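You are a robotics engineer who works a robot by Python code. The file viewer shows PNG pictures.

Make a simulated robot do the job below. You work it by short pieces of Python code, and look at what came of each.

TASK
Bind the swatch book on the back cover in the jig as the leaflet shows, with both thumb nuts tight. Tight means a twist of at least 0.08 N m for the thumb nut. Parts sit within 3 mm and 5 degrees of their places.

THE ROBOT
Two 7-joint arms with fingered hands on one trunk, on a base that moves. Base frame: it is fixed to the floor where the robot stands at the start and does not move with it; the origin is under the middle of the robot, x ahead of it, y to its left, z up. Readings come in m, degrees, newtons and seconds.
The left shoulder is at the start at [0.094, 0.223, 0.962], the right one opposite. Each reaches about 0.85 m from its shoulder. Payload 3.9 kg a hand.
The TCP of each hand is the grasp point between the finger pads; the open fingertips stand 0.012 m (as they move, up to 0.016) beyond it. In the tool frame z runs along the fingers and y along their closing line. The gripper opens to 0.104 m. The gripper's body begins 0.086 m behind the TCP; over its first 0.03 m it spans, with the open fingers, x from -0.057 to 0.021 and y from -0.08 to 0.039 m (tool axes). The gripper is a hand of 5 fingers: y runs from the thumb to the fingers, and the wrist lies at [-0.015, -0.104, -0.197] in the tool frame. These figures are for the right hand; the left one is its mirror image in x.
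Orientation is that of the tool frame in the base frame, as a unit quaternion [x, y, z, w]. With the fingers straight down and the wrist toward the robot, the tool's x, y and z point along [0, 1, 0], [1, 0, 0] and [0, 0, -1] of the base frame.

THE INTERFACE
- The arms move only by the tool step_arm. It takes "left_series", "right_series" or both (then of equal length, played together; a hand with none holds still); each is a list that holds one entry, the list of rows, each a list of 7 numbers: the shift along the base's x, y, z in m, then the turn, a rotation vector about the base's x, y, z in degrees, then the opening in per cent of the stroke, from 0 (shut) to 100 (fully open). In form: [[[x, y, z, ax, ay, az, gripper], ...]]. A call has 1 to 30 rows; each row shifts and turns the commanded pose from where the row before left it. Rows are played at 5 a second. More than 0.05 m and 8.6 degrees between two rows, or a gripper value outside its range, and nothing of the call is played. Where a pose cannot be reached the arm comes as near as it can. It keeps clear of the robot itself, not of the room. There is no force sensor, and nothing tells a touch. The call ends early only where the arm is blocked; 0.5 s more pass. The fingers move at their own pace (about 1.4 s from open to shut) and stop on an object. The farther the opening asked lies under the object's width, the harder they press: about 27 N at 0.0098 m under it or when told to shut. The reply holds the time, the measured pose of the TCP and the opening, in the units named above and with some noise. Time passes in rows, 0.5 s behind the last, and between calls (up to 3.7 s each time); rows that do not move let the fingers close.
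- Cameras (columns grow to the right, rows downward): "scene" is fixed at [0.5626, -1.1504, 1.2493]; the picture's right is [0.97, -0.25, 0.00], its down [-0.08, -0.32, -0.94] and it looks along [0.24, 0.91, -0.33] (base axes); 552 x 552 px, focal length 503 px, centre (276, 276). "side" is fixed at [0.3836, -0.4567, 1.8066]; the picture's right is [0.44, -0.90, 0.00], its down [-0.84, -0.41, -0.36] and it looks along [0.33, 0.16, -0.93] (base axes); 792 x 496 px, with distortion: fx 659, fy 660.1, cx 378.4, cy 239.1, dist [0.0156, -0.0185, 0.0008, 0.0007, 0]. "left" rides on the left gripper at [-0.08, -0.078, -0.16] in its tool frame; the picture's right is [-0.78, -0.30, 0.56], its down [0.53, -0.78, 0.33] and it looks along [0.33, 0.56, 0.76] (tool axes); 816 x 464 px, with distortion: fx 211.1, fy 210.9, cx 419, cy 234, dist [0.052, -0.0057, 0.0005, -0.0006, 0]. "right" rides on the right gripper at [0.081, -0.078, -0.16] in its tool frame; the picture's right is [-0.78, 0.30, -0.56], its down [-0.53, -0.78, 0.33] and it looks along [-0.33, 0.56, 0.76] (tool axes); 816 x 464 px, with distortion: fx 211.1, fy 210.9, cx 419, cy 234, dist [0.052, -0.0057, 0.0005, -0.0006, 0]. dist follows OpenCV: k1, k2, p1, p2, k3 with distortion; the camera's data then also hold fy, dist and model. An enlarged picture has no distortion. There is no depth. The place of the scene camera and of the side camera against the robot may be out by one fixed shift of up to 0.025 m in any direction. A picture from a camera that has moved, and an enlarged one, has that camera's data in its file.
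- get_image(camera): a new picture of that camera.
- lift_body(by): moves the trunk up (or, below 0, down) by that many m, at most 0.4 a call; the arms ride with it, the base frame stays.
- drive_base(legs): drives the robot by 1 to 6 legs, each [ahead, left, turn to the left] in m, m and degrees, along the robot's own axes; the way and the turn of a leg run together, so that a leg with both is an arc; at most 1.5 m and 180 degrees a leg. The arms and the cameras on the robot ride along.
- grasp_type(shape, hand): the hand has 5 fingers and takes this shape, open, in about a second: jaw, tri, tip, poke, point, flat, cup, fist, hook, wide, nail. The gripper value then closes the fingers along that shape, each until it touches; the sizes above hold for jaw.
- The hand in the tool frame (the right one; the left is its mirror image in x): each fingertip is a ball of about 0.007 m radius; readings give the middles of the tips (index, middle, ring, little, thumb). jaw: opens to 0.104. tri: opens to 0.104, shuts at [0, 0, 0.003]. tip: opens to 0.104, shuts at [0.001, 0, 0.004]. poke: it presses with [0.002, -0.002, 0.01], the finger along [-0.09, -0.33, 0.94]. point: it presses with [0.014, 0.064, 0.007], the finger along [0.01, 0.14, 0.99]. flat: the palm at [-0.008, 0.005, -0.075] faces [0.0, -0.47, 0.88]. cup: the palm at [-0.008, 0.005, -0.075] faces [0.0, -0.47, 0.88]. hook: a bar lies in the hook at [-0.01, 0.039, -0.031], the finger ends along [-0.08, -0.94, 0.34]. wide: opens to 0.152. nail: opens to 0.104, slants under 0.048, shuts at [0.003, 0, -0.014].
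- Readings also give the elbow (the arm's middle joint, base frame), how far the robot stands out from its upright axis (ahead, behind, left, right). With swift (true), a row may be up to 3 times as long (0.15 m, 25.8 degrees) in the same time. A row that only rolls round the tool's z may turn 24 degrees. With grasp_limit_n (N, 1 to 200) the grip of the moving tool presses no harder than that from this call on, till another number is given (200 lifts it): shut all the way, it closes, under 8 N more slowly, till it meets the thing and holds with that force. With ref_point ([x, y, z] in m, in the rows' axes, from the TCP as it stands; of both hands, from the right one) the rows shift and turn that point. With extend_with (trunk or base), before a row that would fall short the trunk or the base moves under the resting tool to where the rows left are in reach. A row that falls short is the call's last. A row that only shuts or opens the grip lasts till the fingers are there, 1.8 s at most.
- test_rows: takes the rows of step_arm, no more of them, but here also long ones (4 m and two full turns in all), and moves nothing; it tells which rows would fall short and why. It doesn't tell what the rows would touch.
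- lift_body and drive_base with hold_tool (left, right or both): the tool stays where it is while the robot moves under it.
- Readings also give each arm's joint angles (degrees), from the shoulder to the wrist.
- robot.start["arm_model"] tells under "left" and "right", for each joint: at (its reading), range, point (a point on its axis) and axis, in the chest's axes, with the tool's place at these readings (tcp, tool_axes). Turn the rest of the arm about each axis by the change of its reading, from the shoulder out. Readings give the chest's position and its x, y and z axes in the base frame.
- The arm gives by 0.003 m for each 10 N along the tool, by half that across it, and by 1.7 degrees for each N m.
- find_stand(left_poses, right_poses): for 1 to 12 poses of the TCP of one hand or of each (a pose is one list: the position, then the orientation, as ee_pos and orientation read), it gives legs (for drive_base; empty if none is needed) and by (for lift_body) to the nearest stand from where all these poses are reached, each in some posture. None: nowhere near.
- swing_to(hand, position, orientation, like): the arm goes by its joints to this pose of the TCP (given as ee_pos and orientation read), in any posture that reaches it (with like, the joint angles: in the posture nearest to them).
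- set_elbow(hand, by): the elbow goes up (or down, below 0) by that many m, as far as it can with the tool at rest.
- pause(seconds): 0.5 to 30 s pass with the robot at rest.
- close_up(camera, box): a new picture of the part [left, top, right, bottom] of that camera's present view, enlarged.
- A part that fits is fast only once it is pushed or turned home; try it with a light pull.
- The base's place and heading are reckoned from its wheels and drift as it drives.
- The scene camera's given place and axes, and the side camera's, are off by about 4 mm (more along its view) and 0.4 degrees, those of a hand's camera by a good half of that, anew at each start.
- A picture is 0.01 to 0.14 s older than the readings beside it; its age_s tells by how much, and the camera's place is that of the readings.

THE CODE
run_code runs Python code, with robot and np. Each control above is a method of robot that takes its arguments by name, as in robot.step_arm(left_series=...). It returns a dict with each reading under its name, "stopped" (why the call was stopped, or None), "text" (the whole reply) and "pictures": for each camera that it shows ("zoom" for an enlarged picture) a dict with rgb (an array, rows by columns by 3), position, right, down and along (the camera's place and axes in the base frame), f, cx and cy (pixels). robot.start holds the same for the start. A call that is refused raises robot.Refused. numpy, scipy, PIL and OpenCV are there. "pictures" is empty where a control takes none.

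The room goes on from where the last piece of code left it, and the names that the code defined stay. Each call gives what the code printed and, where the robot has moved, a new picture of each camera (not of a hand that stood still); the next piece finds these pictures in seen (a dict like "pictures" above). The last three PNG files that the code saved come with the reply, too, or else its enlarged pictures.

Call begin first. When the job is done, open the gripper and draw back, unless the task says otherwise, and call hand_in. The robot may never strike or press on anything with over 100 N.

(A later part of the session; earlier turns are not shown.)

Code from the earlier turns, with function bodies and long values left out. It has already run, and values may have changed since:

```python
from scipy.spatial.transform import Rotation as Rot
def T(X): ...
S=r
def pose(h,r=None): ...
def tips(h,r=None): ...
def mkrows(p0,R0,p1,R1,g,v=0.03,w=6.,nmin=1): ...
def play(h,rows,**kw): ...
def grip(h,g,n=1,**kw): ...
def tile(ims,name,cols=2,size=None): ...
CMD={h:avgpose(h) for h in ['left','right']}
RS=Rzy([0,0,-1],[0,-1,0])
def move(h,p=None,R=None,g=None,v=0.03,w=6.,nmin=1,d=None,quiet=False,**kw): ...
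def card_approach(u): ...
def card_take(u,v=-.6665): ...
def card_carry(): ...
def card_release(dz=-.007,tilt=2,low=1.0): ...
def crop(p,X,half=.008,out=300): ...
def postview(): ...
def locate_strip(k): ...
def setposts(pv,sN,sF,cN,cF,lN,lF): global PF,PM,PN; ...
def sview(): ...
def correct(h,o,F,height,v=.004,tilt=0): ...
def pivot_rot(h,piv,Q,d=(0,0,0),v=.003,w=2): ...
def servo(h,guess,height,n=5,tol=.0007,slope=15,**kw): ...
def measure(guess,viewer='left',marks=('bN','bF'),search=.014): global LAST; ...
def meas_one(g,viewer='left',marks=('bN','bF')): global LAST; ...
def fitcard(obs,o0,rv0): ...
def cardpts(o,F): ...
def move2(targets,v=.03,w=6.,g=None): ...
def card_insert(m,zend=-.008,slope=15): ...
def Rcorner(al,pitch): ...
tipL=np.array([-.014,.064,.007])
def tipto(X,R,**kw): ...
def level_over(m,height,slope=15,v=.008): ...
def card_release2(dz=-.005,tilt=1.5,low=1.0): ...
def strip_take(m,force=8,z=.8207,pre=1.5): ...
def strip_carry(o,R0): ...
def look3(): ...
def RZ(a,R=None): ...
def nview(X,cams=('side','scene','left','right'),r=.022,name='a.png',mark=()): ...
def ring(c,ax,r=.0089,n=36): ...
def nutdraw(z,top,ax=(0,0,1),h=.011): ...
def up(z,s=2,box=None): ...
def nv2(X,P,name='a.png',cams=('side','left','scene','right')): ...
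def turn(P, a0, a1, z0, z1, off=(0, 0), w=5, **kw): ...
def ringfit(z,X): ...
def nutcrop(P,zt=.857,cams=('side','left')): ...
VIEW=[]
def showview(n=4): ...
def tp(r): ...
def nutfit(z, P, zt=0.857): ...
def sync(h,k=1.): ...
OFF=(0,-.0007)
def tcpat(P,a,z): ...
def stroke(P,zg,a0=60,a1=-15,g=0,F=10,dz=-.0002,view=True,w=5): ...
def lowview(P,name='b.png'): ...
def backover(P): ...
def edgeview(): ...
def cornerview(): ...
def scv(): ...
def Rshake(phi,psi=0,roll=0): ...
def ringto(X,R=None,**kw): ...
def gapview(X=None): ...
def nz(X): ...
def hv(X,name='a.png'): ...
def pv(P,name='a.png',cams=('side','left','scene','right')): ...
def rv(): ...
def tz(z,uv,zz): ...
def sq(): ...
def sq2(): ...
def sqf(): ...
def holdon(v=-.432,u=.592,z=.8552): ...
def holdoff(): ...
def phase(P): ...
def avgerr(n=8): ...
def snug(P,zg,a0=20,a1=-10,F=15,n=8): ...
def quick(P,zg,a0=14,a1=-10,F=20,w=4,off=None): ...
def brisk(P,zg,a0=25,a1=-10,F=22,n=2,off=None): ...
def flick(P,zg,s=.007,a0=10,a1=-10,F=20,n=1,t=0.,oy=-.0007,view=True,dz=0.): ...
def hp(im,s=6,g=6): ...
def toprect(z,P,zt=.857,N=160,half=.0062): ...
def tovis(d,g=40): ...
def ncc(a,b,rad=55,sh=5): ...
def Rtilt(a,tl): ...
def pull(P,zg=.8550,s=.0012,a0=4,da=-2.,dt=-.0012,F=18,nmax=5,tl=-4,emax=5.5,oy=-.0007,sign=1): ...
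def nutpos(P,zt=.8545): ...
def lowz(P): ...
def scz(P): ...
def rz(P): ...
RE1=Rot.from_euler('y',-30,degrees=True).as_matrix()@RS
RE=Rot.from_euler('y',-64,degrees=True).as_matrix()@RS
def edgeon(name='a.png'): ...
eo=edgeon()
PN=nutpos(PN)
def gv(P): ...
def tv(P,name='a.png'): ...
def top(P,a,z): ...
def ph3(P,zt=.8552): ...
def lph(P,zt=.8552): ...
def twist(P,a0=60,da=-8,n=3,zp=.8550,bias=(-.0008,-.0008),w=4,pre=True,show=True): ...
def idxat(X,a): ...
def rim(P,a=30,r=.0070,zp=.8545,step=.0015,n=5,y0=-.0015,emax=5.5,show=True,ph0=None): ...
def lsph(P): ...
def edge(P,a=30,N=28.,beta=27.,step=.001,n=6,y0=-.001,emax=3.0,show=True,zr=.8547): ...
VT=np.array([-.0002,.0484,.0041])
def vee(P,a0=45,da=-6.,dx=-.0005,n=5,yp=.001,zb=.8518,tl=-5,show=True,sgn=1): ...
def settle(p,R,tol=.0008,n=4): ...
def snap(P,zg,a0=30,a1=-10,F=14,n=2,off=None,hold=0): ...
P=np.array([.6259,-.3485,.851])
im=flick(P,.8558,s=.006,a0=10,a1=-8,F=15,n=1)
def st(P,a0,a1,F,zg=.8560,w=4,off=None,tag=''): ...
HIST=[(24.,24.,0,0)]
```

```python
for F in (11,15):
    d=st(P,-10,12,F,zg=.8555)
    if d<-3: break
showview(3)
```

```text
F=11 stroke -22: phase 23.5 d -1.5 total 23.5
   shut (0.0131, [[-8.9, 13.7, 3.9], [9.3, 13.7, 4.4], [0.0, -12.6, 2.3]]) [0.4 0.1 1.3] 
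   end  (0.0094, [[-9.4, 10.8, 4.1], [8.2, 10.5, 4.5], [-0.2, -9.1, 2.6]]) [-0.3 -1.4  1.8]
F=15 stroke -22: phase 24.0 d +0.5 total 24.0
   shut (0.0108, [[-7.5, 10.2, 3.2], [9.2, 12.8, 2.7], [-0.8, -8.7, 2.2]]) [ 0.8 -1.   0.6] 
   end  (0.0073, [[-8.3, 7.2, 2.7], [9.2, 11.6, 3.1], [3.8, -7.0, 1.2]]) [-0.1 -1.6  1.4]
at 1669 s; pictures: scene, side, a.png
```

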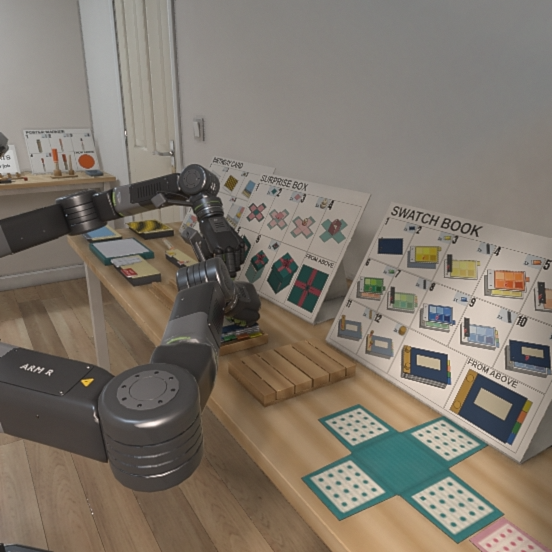

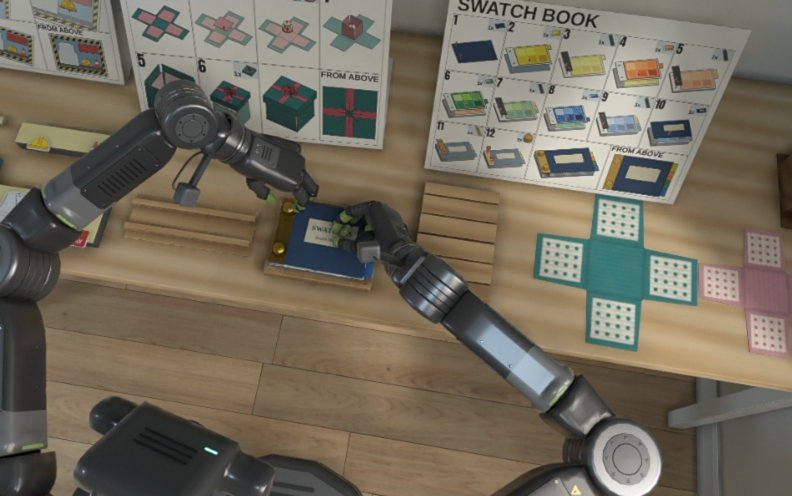

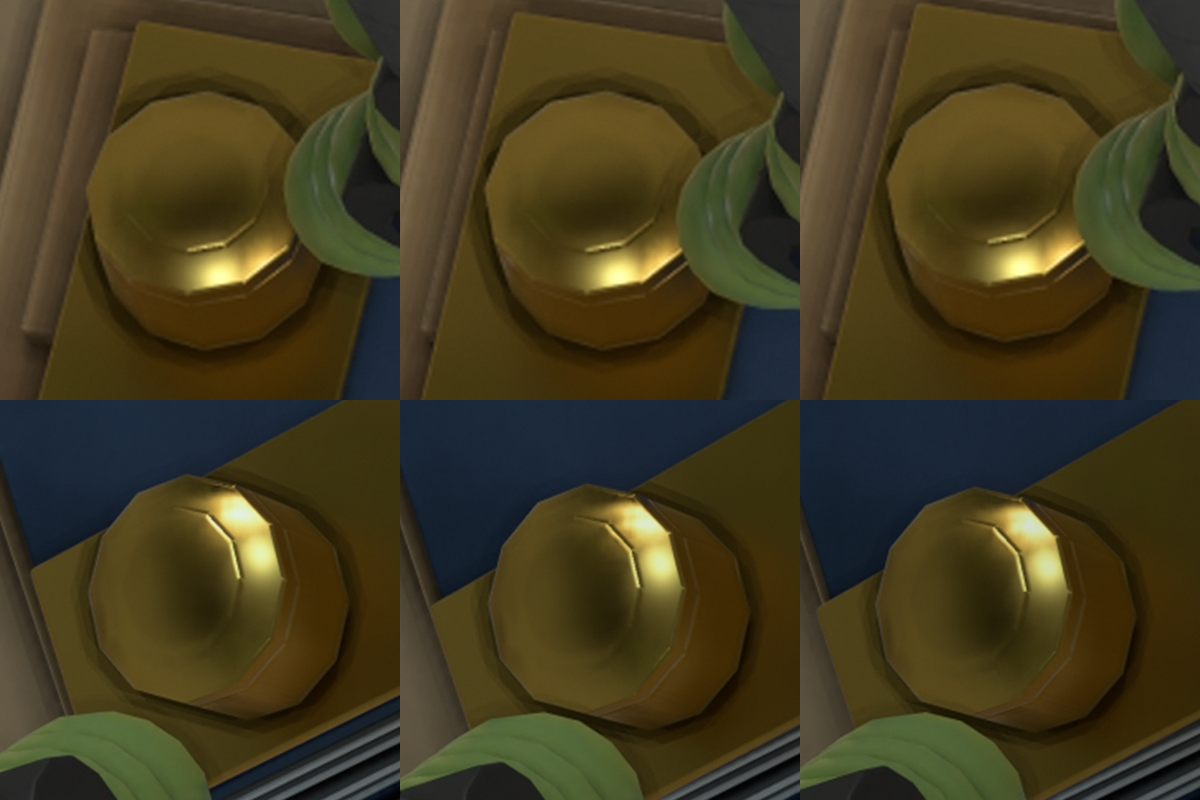

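```python
P=nutpos(P); print(P)
d=st(P,55,-12,13,zg=.8563,w=6)
showview(3)
```

```text
[ 0.6265 -0.3485  0.851 ]
F=13 stroke +67: phase 24.5 d +0.5 total 24.5
   shut (0.0111, [[-8.7, 12.9, 3.8], [8.5, 10.3, 3.7], [0.0, -13.1, 3.1]]) [ 0.9 -0.3 -0.2] 
   end  (0.005, [[-7.8, 11.9, 3.7], [9.5, -0.3, 0.4], [-1.3, -8.0, 1.3]]) [ 4.6 -1.9 -1.3]
at 1681 s; pictures: scene, left, side, a.png
```

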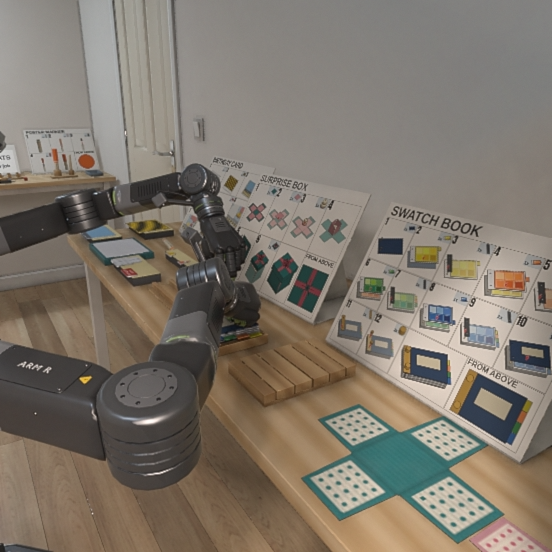

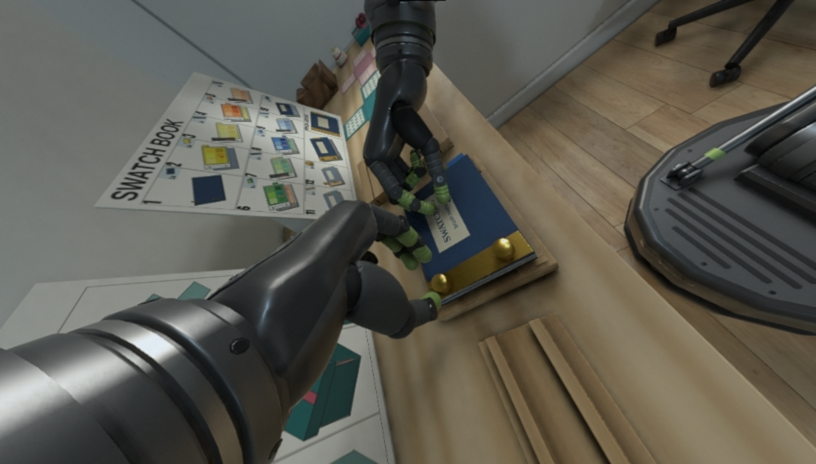

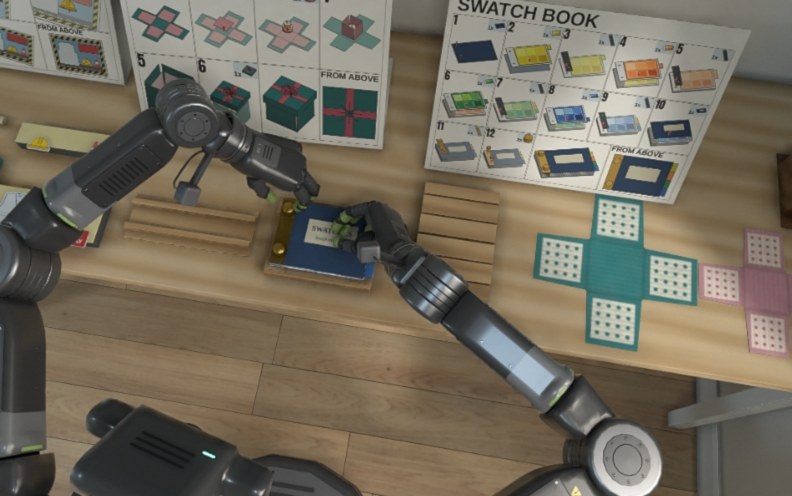

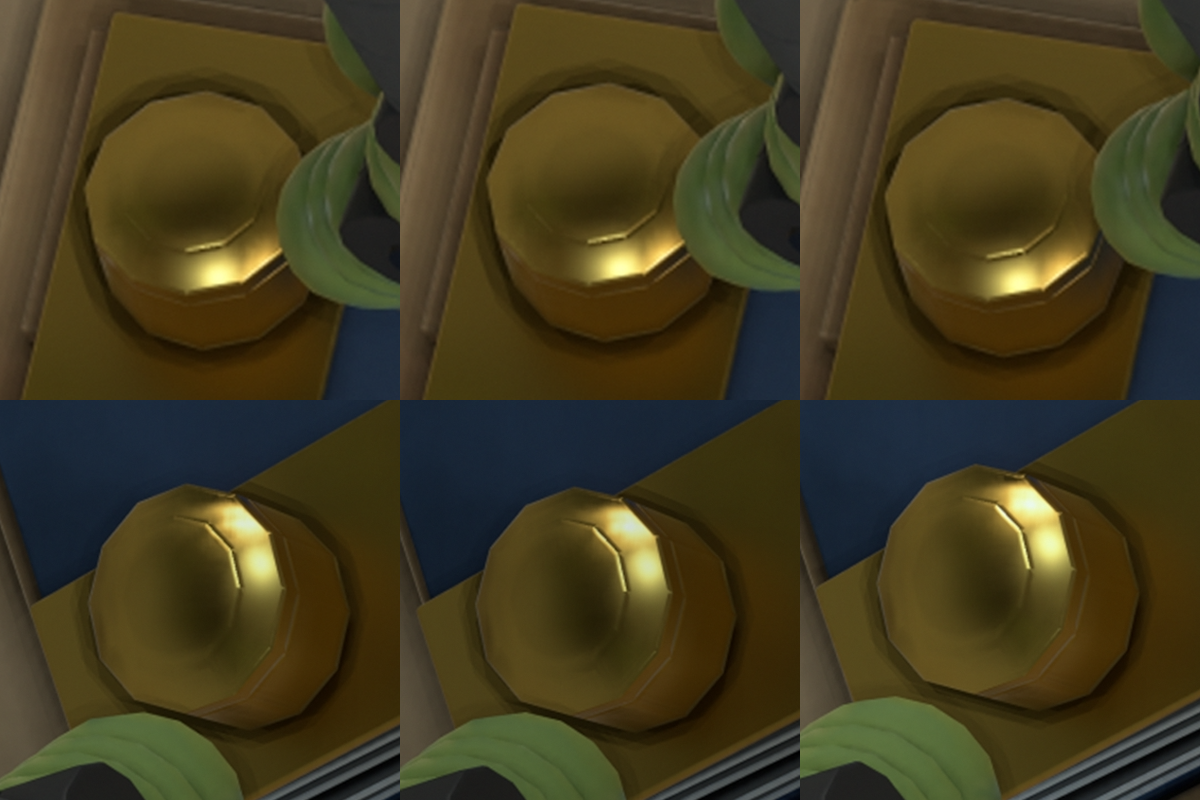

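```python
P=np.array([.5564,-.3481,.851])
move('left',tcpat(P,0,.885),RZ(0),v=.015,quiet=True)
VIEW.append(nutcrop(P)); ph=phase(P); P=nutpos(P); print(ph,P)
HIST=[(ph,ph+30,0,0)]
d=st(P,45,-12,12,zg=.8563,w=6)
showview(2)
```

```text
7.5 [ 0.5561 -0.3482  0.851 ]
F=12 stroke +57: phase 7.0 d -0.5 total 37.0
   shut (0.0083, [[-9.1, 10.7, 4.8], [9.6, 9.8, 3.7], [-0.3, -13.8, 2.3]]) [ 0.3  0.1 -0.5] 
   end  (0.0043, [[-8.2, 7.8, 4.5], [9.2, 5.2, 3.1], [-2.4, -8.1, 1.7]]) [ 3.2  1.  -3.5]
at 1693 s; pictures: scene, left, side, a.png
```

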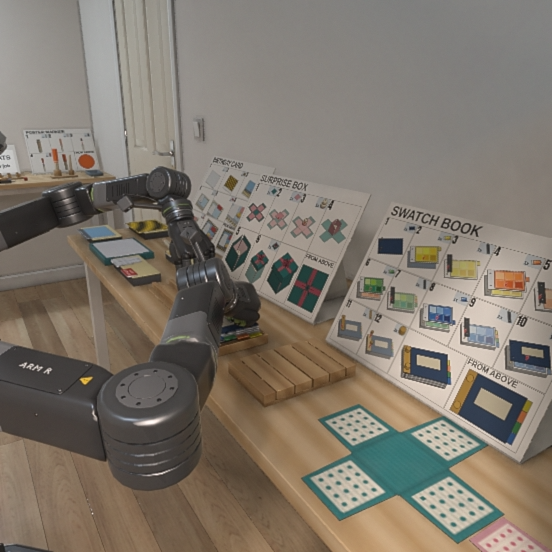

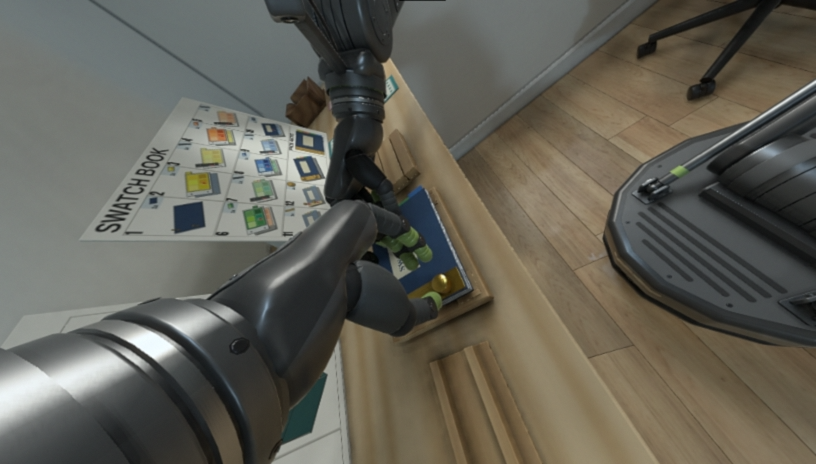

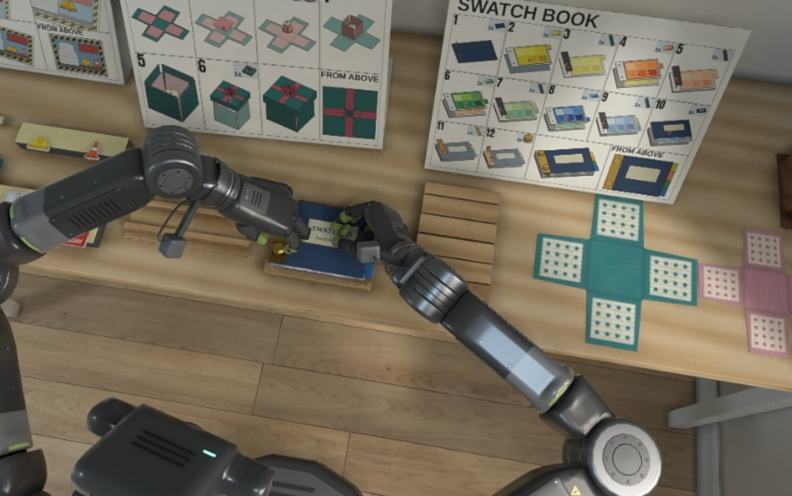

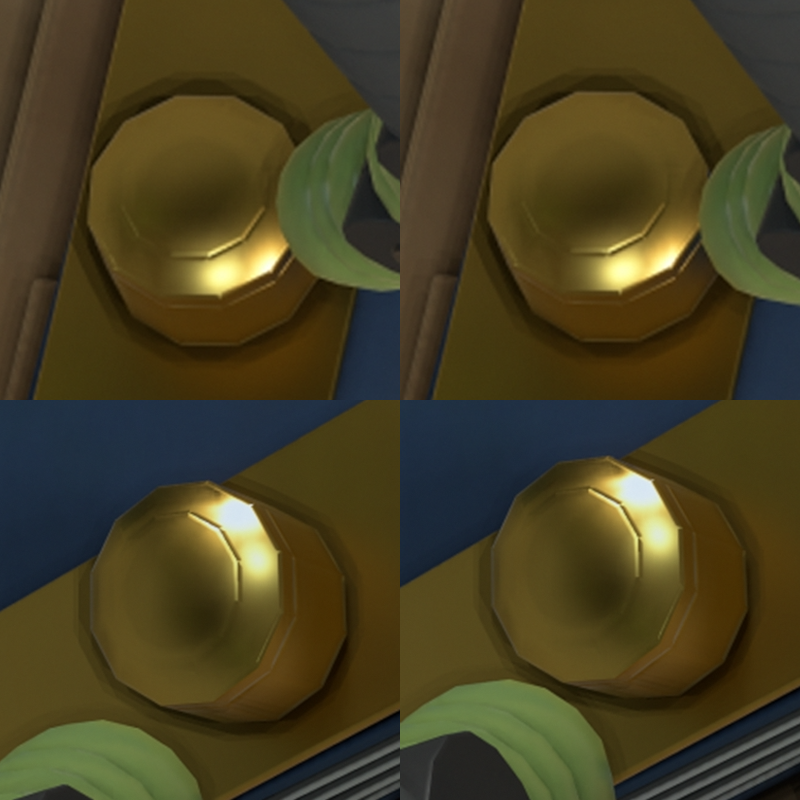

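```python
def st2(P,a0=35,a1=-5,F=20,zg=.8560,n=2,wait=1,off=None):
    off=OFF if off is None else off
    at=lambda a: np.array([P[0],P[1],zg])+Rot.from_euler('z',a,degrees=True).apply([off[0],off[1],0])
    move('left',at(a0)+[0,0,.014],RZ(a0),v=.006,w=8,quiet=True)
    sync('left',.8)
    move('left',at(a0),RZ(a0),v=.005,quiet=True); e=settle(at(a0),RZ(a0),n=3)
    r=grip('left',0,wait,grasp_limit_n=F); t1=tp(r); e1=RZ(a0).T@(pose('left')[0]-at(a0))*1000
    rows=[[0,0,0,0,0,(a1-a0)/n,0.]]*n+[[0,0,0,0,0,-4.,0.],[0,0,0,0,0,-3.,26.],[0,0,0,0,0,0,26.]]
    r=play('left',rows,swift=True); CMD['left']=(at(a0),RZ(a1-7)); t2=tp(r); e2=RZ(a1).T@(pose('left')[0]-at(a0))*1000
    move('left',d=[0,0,.012],v=.006,quiet=True)
    move('left',tcpat(P,0,.885),RZ(0),v=.008,w=8,quiet=True)
    VIEW.append(nutcrop(P)); ph=phase(P)
    d=(ph-HIST[-1][0]+15-5)%30-15+5
    HIST.append((ph,HIST[-1][1]+d,F,a0-a1))
    print(f'F={F} stroke {a0-a1:+g}: phase {ph:.1f} d {d:+.1f} total {HIST[-1][1]:.1f}\n   pre',np.round(e*1000,1),'shut',t1,np.round(e1,1),'\n   end ',t2,np.round(e2,1))
    return d
P=nutpos(P); print(P)
st2(P,35,-3,F=20,zg=.8560,wait=2)
showview(3)
```

```text
[ 0.5561 -0.3483  0.851 ]
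F=20 stroke +38: phase 21.5 d +14.5 total 51.5
   pre [-0.3 -0.8  0.3] shut (0.0063, [[-9.0, 9.8, 3.0], [8.5, 9.2, 3.3], [0.5, -10.2, 1.7]]) [-0.3 -0.1  2.3] 
   end  (0.0282, [[-9.8, 21.1, 4.5], [9.0, 24.5, 5.0], [0.3, -23.9, 2.6]]) [1.2 0.2 2.1]
at 1702 s; pictures: scene, side, a.png
```

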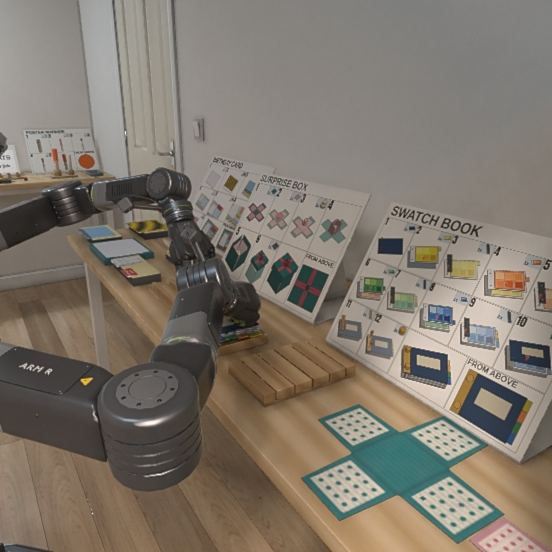

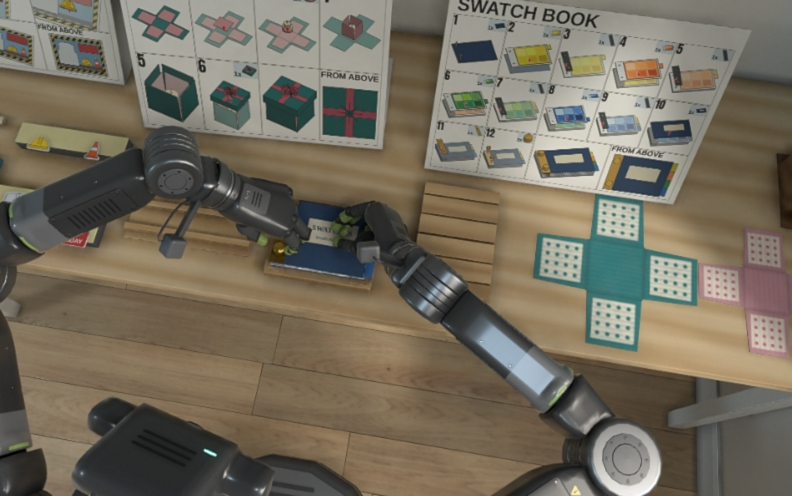

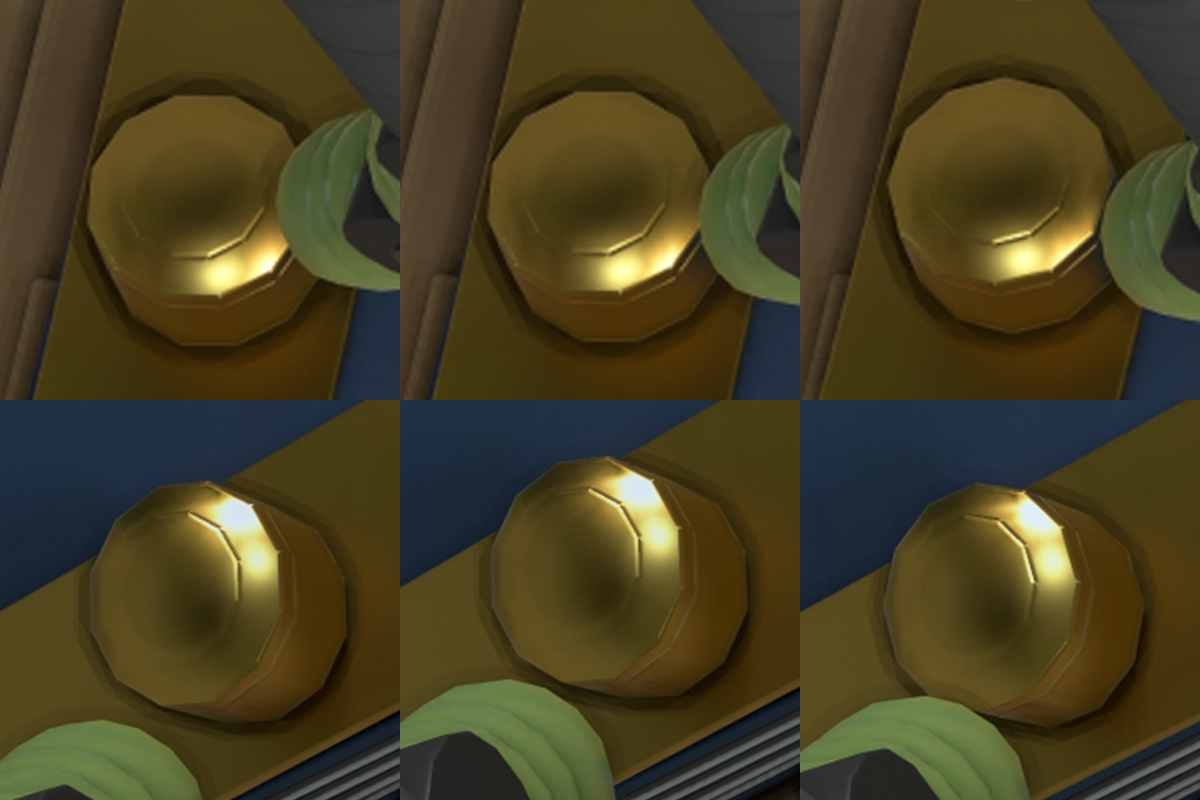

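```python
P=nutpos(P); print(P)
st2(P,35,-3,F=20,zg=.8560,wait=2)
showview(3)
```

```text
[ 0.557  -0.3482  0.851 ]
F=20 stroke +38: phase 28.0 d +6.5 total 58.0
   pre [ 0.6  0.1 -0.2] shut (0.0064, [[-10.2, 10.0, 2.5], [10.3, 2.3, -0.6], [-1.3, -6.2, 0.5]]) [ 1.9 -4.2  1.2] 
   end  (0.029, [[-9.6, 22.1, 3.7], [9.1, 26.0, 4.4], [0.4, -27.6, 4.0]]) [ 1.3 -1.4 -0.1]
at 1710 s; pictures: scene, side, a.png
```

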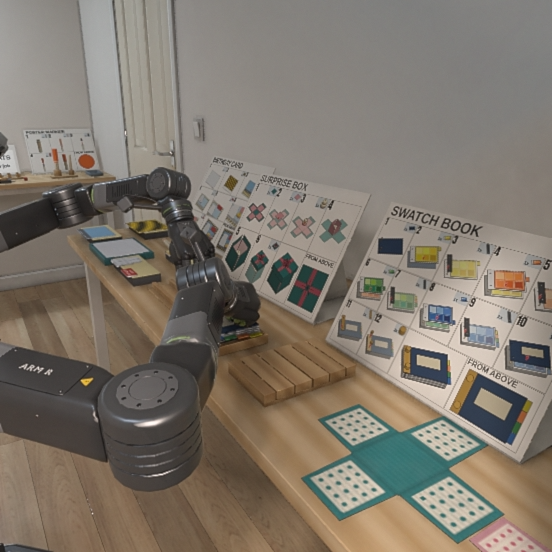

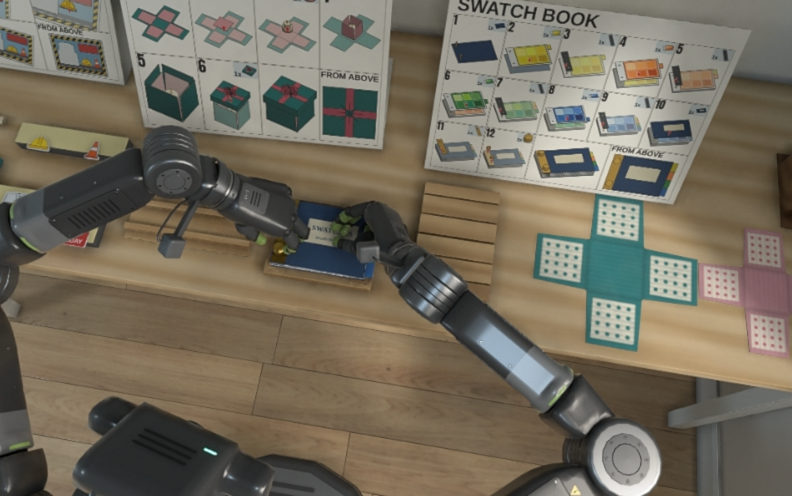

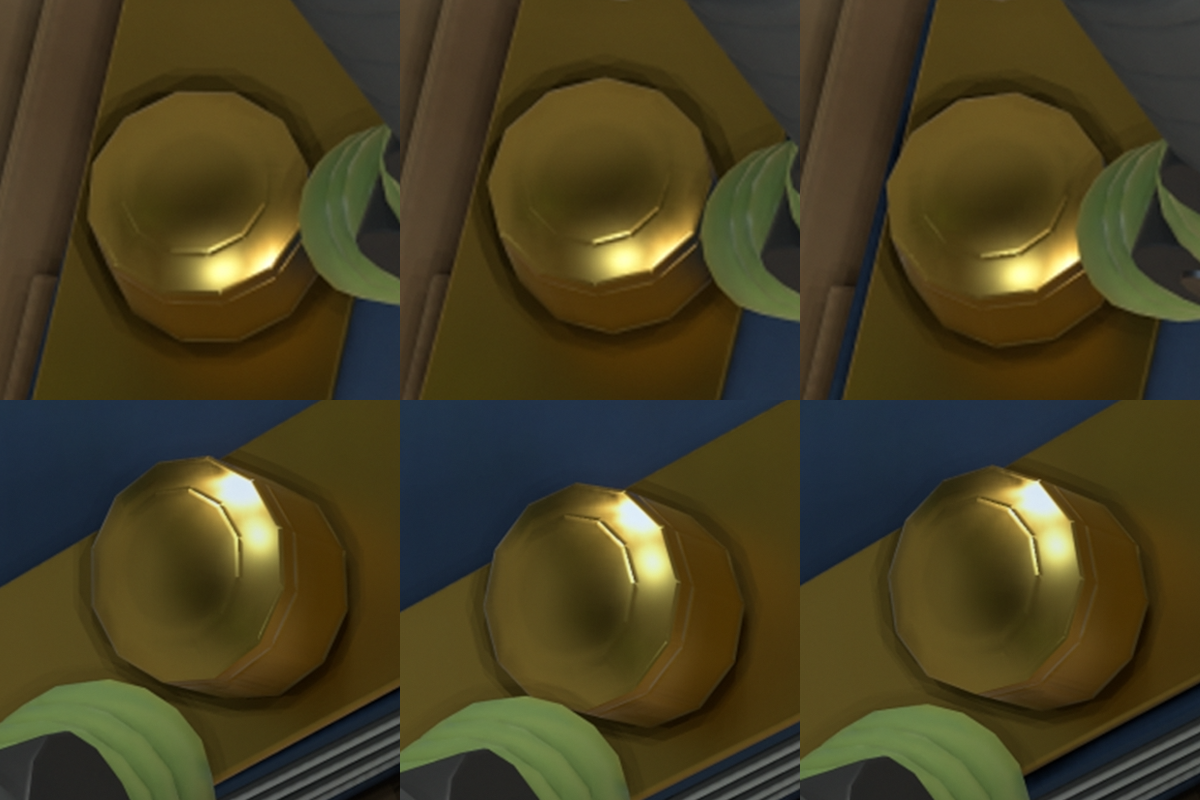

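```python
for i in range(3):
    P=nutpos(P); print(P)
    st2(P,38,-4,F=20,zg=.8560,wait=1,off=(-.0006,-.0005))
showview(4)
```

```text
[ 0.5568 -0.3482  0.851 ]
F=20 stroke +42: phase 3.0 d +5.0 total 63.0
   pre [-0.7  0.6  0.6] shut (0.0077, [[-7.6, 8.5, 3.6], [9.2, 10.8, 4.4], [-1.2, -10.1, 2.3]]) [-0.7 -1.1 -0.7] 
   end  (0.0282, [[-8.0, 20.9, 4.8], [8.5, 20.8, 4.4], [-0.5, -22.2, 3.3]]) [ 0.5 -0.6  0.8]
[ 0.5561 -0.3483  0.851 ]
F=20 stroke +42: phase 3.5 d +0.5 total 63.5
   pre [-0.1  0.1 -0.5] shut (0.0119, [[-7.7, 11.3, 3.0], [9.3, 11.5, 3.3], [-0.1, -12.7, 3.2]]) [-0.3 -0.5  1.4] 
   end  (0.0214, [[-9.0, 19.1, 3.8], [9.2, 18.5, 3.8], [-2.4, -19.0, 3.5]]) [0.1 0.8 0.3]
[ 0.5561 -0.3482  0.851 ]
F=20 stroke +42: phase 5.0 d +1.5 total 65.0
   pre [-0.1  0.3 -0.2] shut (0.0102, [[-7.9, 7.5, 1.5], [10.6, 11.2, 3.0], [-0.1, -8.8, 1.3]]) [-1.1 -0.4  0.9] 
   end  (0.0242, [[-8.7, 19.8, 4.1], [9.3, 19.9, 4.6], [-0.8, -20.1, 3.3]]) [-0.8  1.9 -0.4]
at 1737 s; pictures: scene, side, a.png
```

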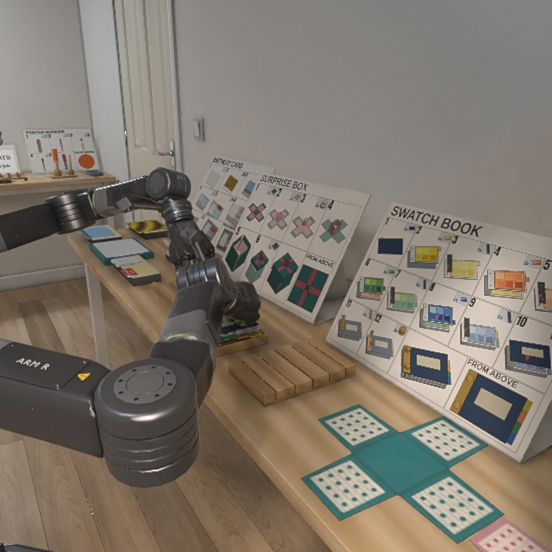

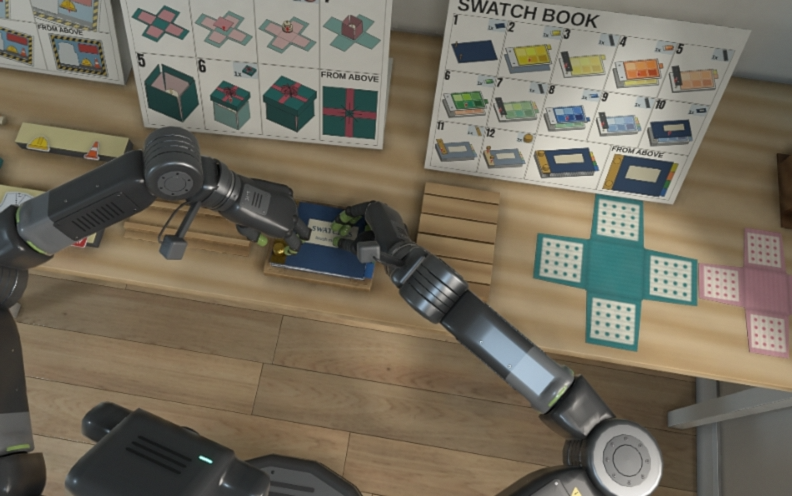

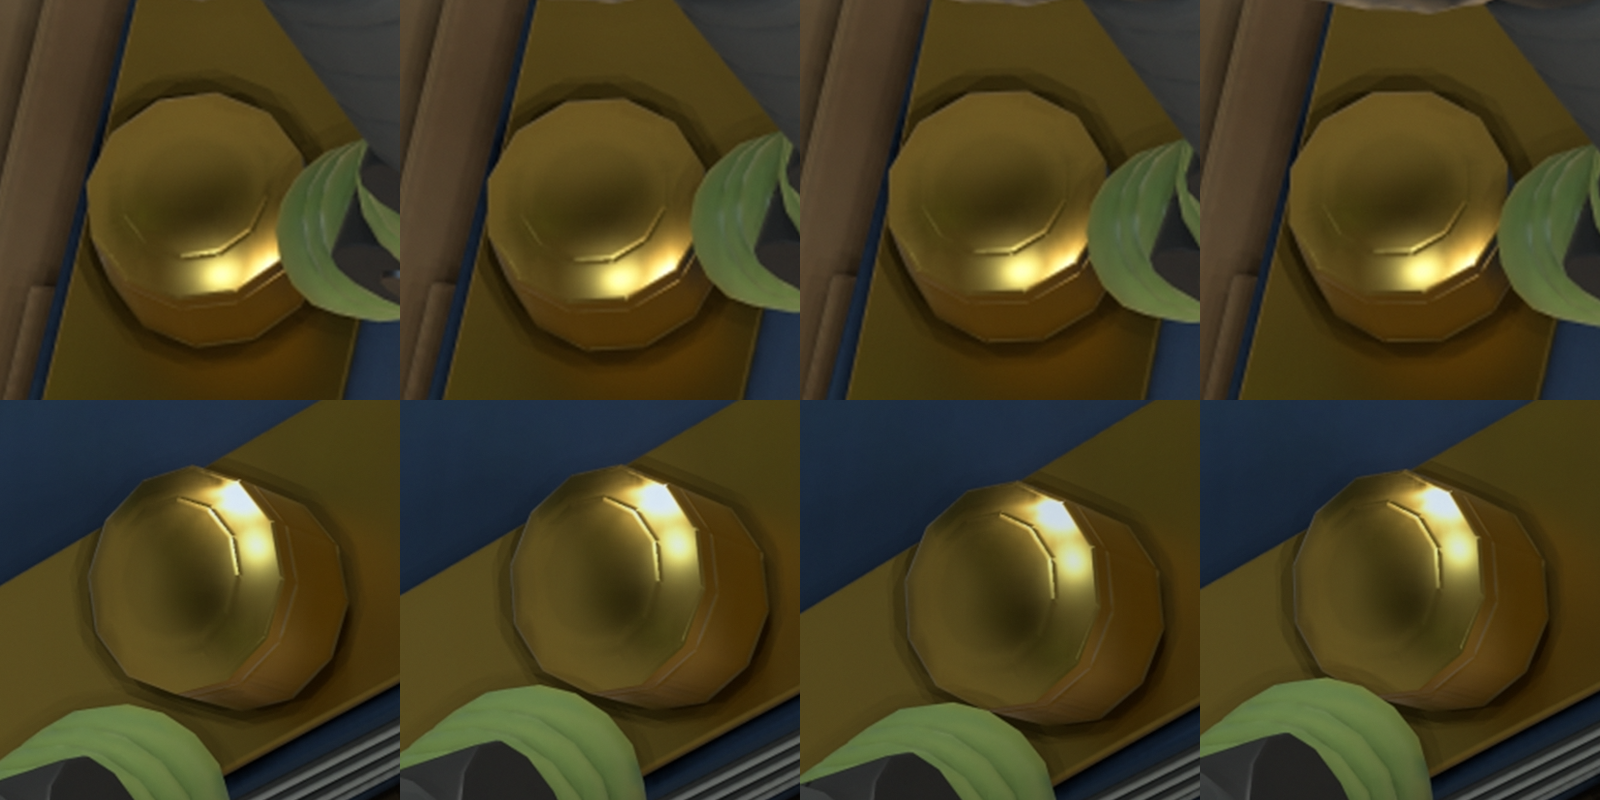

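```python
HN=list(HIST)
P=np.array([.6259,-.3485,.851])
move('left',tcpat(P,0,.885),RZ(0),v=.015,quiet=True)
VIEW.append(nutcrop(P)); ph=phase(P); P=nutpos(P); print(ph,P)
HIST=[(ph,ph,0,0)]
for i in range(2):
    st2(P,38,-4,F=20,zg=.8560,wait=1,off=(-.0006,-.0005))
    P=nutpos(P); print(P)
showview(3)
```

```text
23.5 [ 0.6258 -0.3485  0.851 ]
F=20 stroke +42: phase 23.5 d +0.0 total 23.5
   pre [-0.8  0.1  0.4] shut (0.012, [[-8.4, 13.4, 4.1], [9.4, 12.4, 2.9], [0.1, -12.8, 3.4]]) [-0.8 -0.8 -0.1] 
   end  (0.0227, [[-9.4, 18.8, 3.9], [10.0, 19.4, 2.2], [-3.8, -17.0, 2.8]]) [1.1 0.  0.1]
[ 0.6258 -0.3485  0.851 ]
F=20 stroke +42: phase 27.0 d +3.5 total 27.0
   pre [ 0.8 -0.8  0.1] shut (0.0128, [[-9.0, 8.5, 3.6], [9.8, 12.0, 2.8], [-1.3, -11.8, 2.7]]) [-0.3 -0.1  0.3] 
   end  (0.0208, [[-9.4, 15.4, 4.1], [10.2, 16.7, 4.6], [-4.4, -16.5, 1.8]]) [-1.1 -0.7  1.3]
[ 0.6258 -0.3484  0.851 ]
at 1756 s; pictures: scene, left, side, a.png
```

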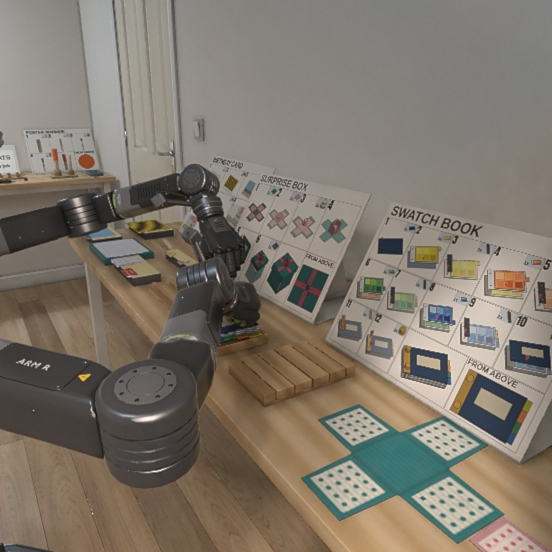

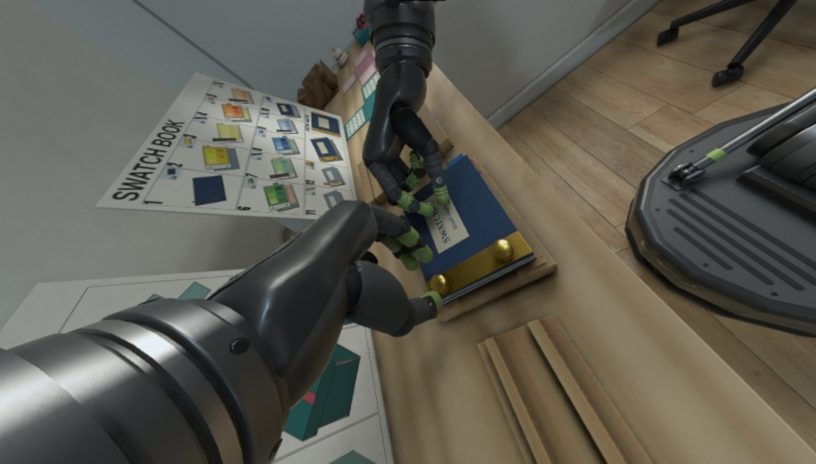

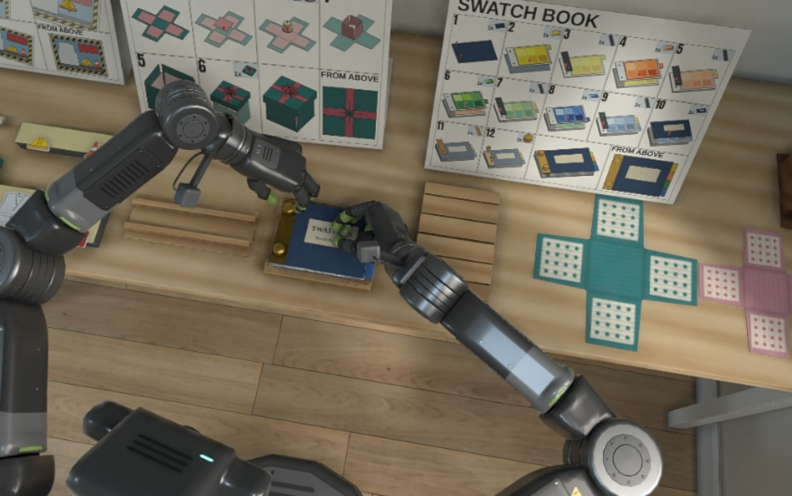

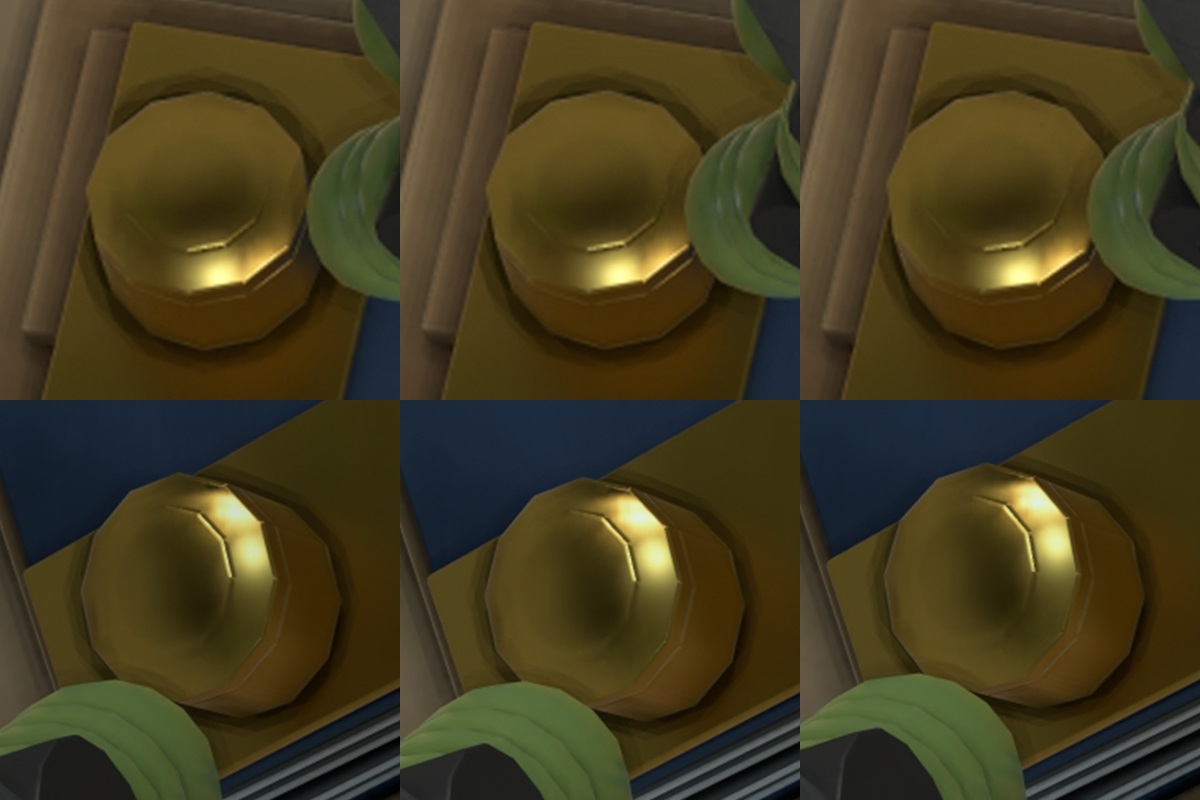

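```python
HF=list(HIST)
def ispic(x): return isinstance(x,dict) and 'rgb' in x
for k,v in list(globals().items()):
    if k.startswith('_'): continue
    if ispic(v): print(k,'pic',v['rgb'].shape,np.round(T(v['position']),3))
    elif isinstance(v,(list,tuple)) and len(v) and ispic(v[0]): print(k,'list',len(v),v[0]['rgb'].shape,np.round(T(v[0]['position']),3))
for n in ['RS','RL','RE','RE1']: print(n,np.round(globals()[n],3).tolist())
import glob; print(sorted(glob.glob('*.png')))
```

```text
z pic (459, 816, 3) [ 0.507 -0.103  0.961]
sd_rack pic (498, 792, 3) [ 0.233 -0.549  1.807]
sd_jig pic (498, 792, 3) [ 0.233 -0.549  1.807]
sd_str pic (498, 792, 3) [ 0.233 -0.549  1.807]
sc_rack pic (552, 552, 3) [ 0.202 -1.265  1.249]
sc_jig pic (552, 552, 3) [ 0.202 -1.265  1.249]
sd pic (496, 792, 3) [ 0.233 -0.549  1.807]
sc pic (552, 552, 3) [ 0.202 -1.265  1.249]
sd_n2 pic (498, 792, 3) [ 0.233 -0.549  1.807]
r_n2 pic (459, 816, 3) [ 0.238 -0.434  1.228]
l_n2 pic (459, 816, 3) [ 0.52  -0.172  1.302]
ims list 2 (459, 816, 3) [ 0.48  -0.264  1.014]
l1 pic (459, 816, 3) [ 0.515 -0.182  1.062]
l1b pic (459, 816, 3) [ 0.515 -0.182  1.062]
l2 pic (459, 816, 3) [ 0.598 -0.292  1.091]
l3 pic (459, 816, 3) [ 0.524 -0.283  1.09 ]
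r1 pic (459, 816, 3) [ 0.486 -0.664  0.958]
z1 pic (459, 816, 3) [ 0.511 -0.212  1.032]
e pic (552, 552, 3) [ 0.198 -1.257  1.248]
z2 pic (459, 816, 3) [ 0.564 -0.853  1.101]
za pic (498, 792, 3) [ 0.229 -0.558  1.81 ]
zb pic (459, 816, 3) [ 0.587 -0.16   1.05 ]
zc pic (552, 552, 3) [ 0.198 -1.257  1.248]
zp pic (459, 816, 3) [ 0.584 -0.159  1.051]
zl pic (459, 816, 3) [ 0.514 -0.193  1.081]
zs list 4 (552, 552, 3) [ 0.198 -1.257  1.248]
zsc pic (552, 552, 3) [ 0.198 -1.257  1.248]
z_ pic (459, 816, 3) [ 0.532 -0.204  0.993]
LAST list 2 (498, 792, 3) [ 0.229 -0.558  1.81 ]
lv list 3 (459, 816, 3) [ 0.507 -0.275  1.028]
L_ pic (459, 816, 3) [ 0.509 -0.254  1.003]
Sd pic (498, 792, 3) [ 0.229 -0.558  1.81 ]
Sc pic (552, 552, 3) [ 0.198 -1.257  1.248]
zr pic (459, 816, 3) [ 0.664 -0.526  1.073]
z0 pic (459, 816, 3) [ 0.587 -0.159  1.051]
Rr pic (459, 816, 3) [ 0.564 -0.855  1.102]
z3 pic (459, 816, 3) [ 0.542 -0.848  1.101]
zl_ pic (464, 816, 3) [ 0.532 -0.204  0.993]
A list 2 (552, 552, 3) [ 0.198 -1.257  1.248]
r2 pic (459, 816, 3) [ 0.486 -0.664  0.999]
s1 pic (552, 552, 3) [ 0.198 -1.257  1.248]
r0 pic (459, 816, 3) [ 0.457 -0.692  0.954]
s0 pic (552, 552, 3) [ 0.198 -1.257  1.248]
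l1_ pic (459, 816, 3) [ 0.491 -0.313  1.   ]
a pic (459, 816, 3) [ 0.506 -0.103  0.962]
hz pic (459, 816, 3) [ 0.587 -0.159  1.052]
b pic (459, 816, 3) [ 0.577 -0.102  0.962]
o_ list 4 (459, 816, 3) [ 0.504 -0.209  1.026]
c1 list 3 (400, 400, 3) [ 0.198 -1.257  1.248]
cs list 8 (400, 400, 3) [ 0.41  -0.32   1.006]
cr list 6 (300, 300, 3) [ 0.229 -0.558  1.81 ]
us list 2 (498, 792, 3) [ 0.229 -0.558  1.81 ]
g1 pic (459, 816, 3) [ 0.516 -0.51   1.029]
g2 pic (498, 792, 3) [ 0.229 -0.558  1.81 ]
g3 pic (459, 816, 3) [ 0.516 -0.51   1.029]
g4 pic (498, 792, 3) [ 0.229 -0.558  1.81 ]
v list 2 (400, 400, 3) [ 0.229 -0.558  1.81 ]
cv list 4 (459, 816, 3) [ 0.576 -0.105  0.963]
im pic (459, 816, 3) [ 0.562 -0.263  1.017]
eo list 2 (459, 816, 3) [ 0.439 -0.193  0.848]
B_ list 2 (552, 552, 3) [ 0.198 -1.257  1.248]
c0 list 3 (400, 400, 3) [ 0.198 -1.257  1.248]
RS [[1.0, 0.0, 0.0], [0.0, -1.0, 0.0], [0.0, 0.0, -1.0]]
RL [[1.0, 0.0, 0.0], [0.0, -0.866, -0.5], [0.0, 0.5, -0.866]]
RE [[0.438, 0.0, 0.899], [0.0, -1.0, 0.0], [0.899, 0.0, -0.438]]
RE1 [[0.866, 0.0, 0.5], [0.0, -1.0, 0.0], [0.5, 0.0, -0.866]]
['a.png', 'b.png', 'c.png']
at 1756 s; pictures: none, as the robot has not moved
```

```python
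move('left',[.60,-.28,.905],RS,v=.02,quiet=True)
move('left',[.61,-.27,.895],RE1,v=.02,w=6)
move('left',[.62,-.27,.885],RE,v=.02,w=6)
sync('left',.8)
move('left',[.62,-.27,.851],RE,v=.008)
print(np.round(tips('left'),3))
eo2=edgeon('b.png')
tile([eo[0],eo2[0],eo[1],eo2[1]],'a.png',cols=2)
```

```text
left at [ 0.6087 -0.2693  0.8941] err mm [-1.3  0.7 -0.9] deg [-0.3  0.   0.3] open 0.0269 q [111.  44. -75. 103.  93. -60. -39.]
left at [ 0.6182 -0.2691  0.8847] err mm [-1.8  0.9 -0.3] deg [-0.2 -0.2 -0.2] open 0.0269 q [ 98.  52. -76. 123.  44. -42. -25.]
left at [ 0.6218 -0.2704  0.8509] err mm [ 1.8 -0.4 -0.1] deg [-0.3 -0.  -0.2] open 0.0269 q [ 93.  51. -77. 122.  37. -39. -23.]
[[ 0.621 -0.29   0.841]
 [ 0.63  -0.291  0.857]
 [ 0.582 -0.262  0.897]
 [ 0.582 -0.261  0.91 ]
 [ 0.624 -0.249  0.849]]
[ 0.4397 -0.195   0.8478]
at 1762 s; pictures: scene, left, side, b.png, a.png
```

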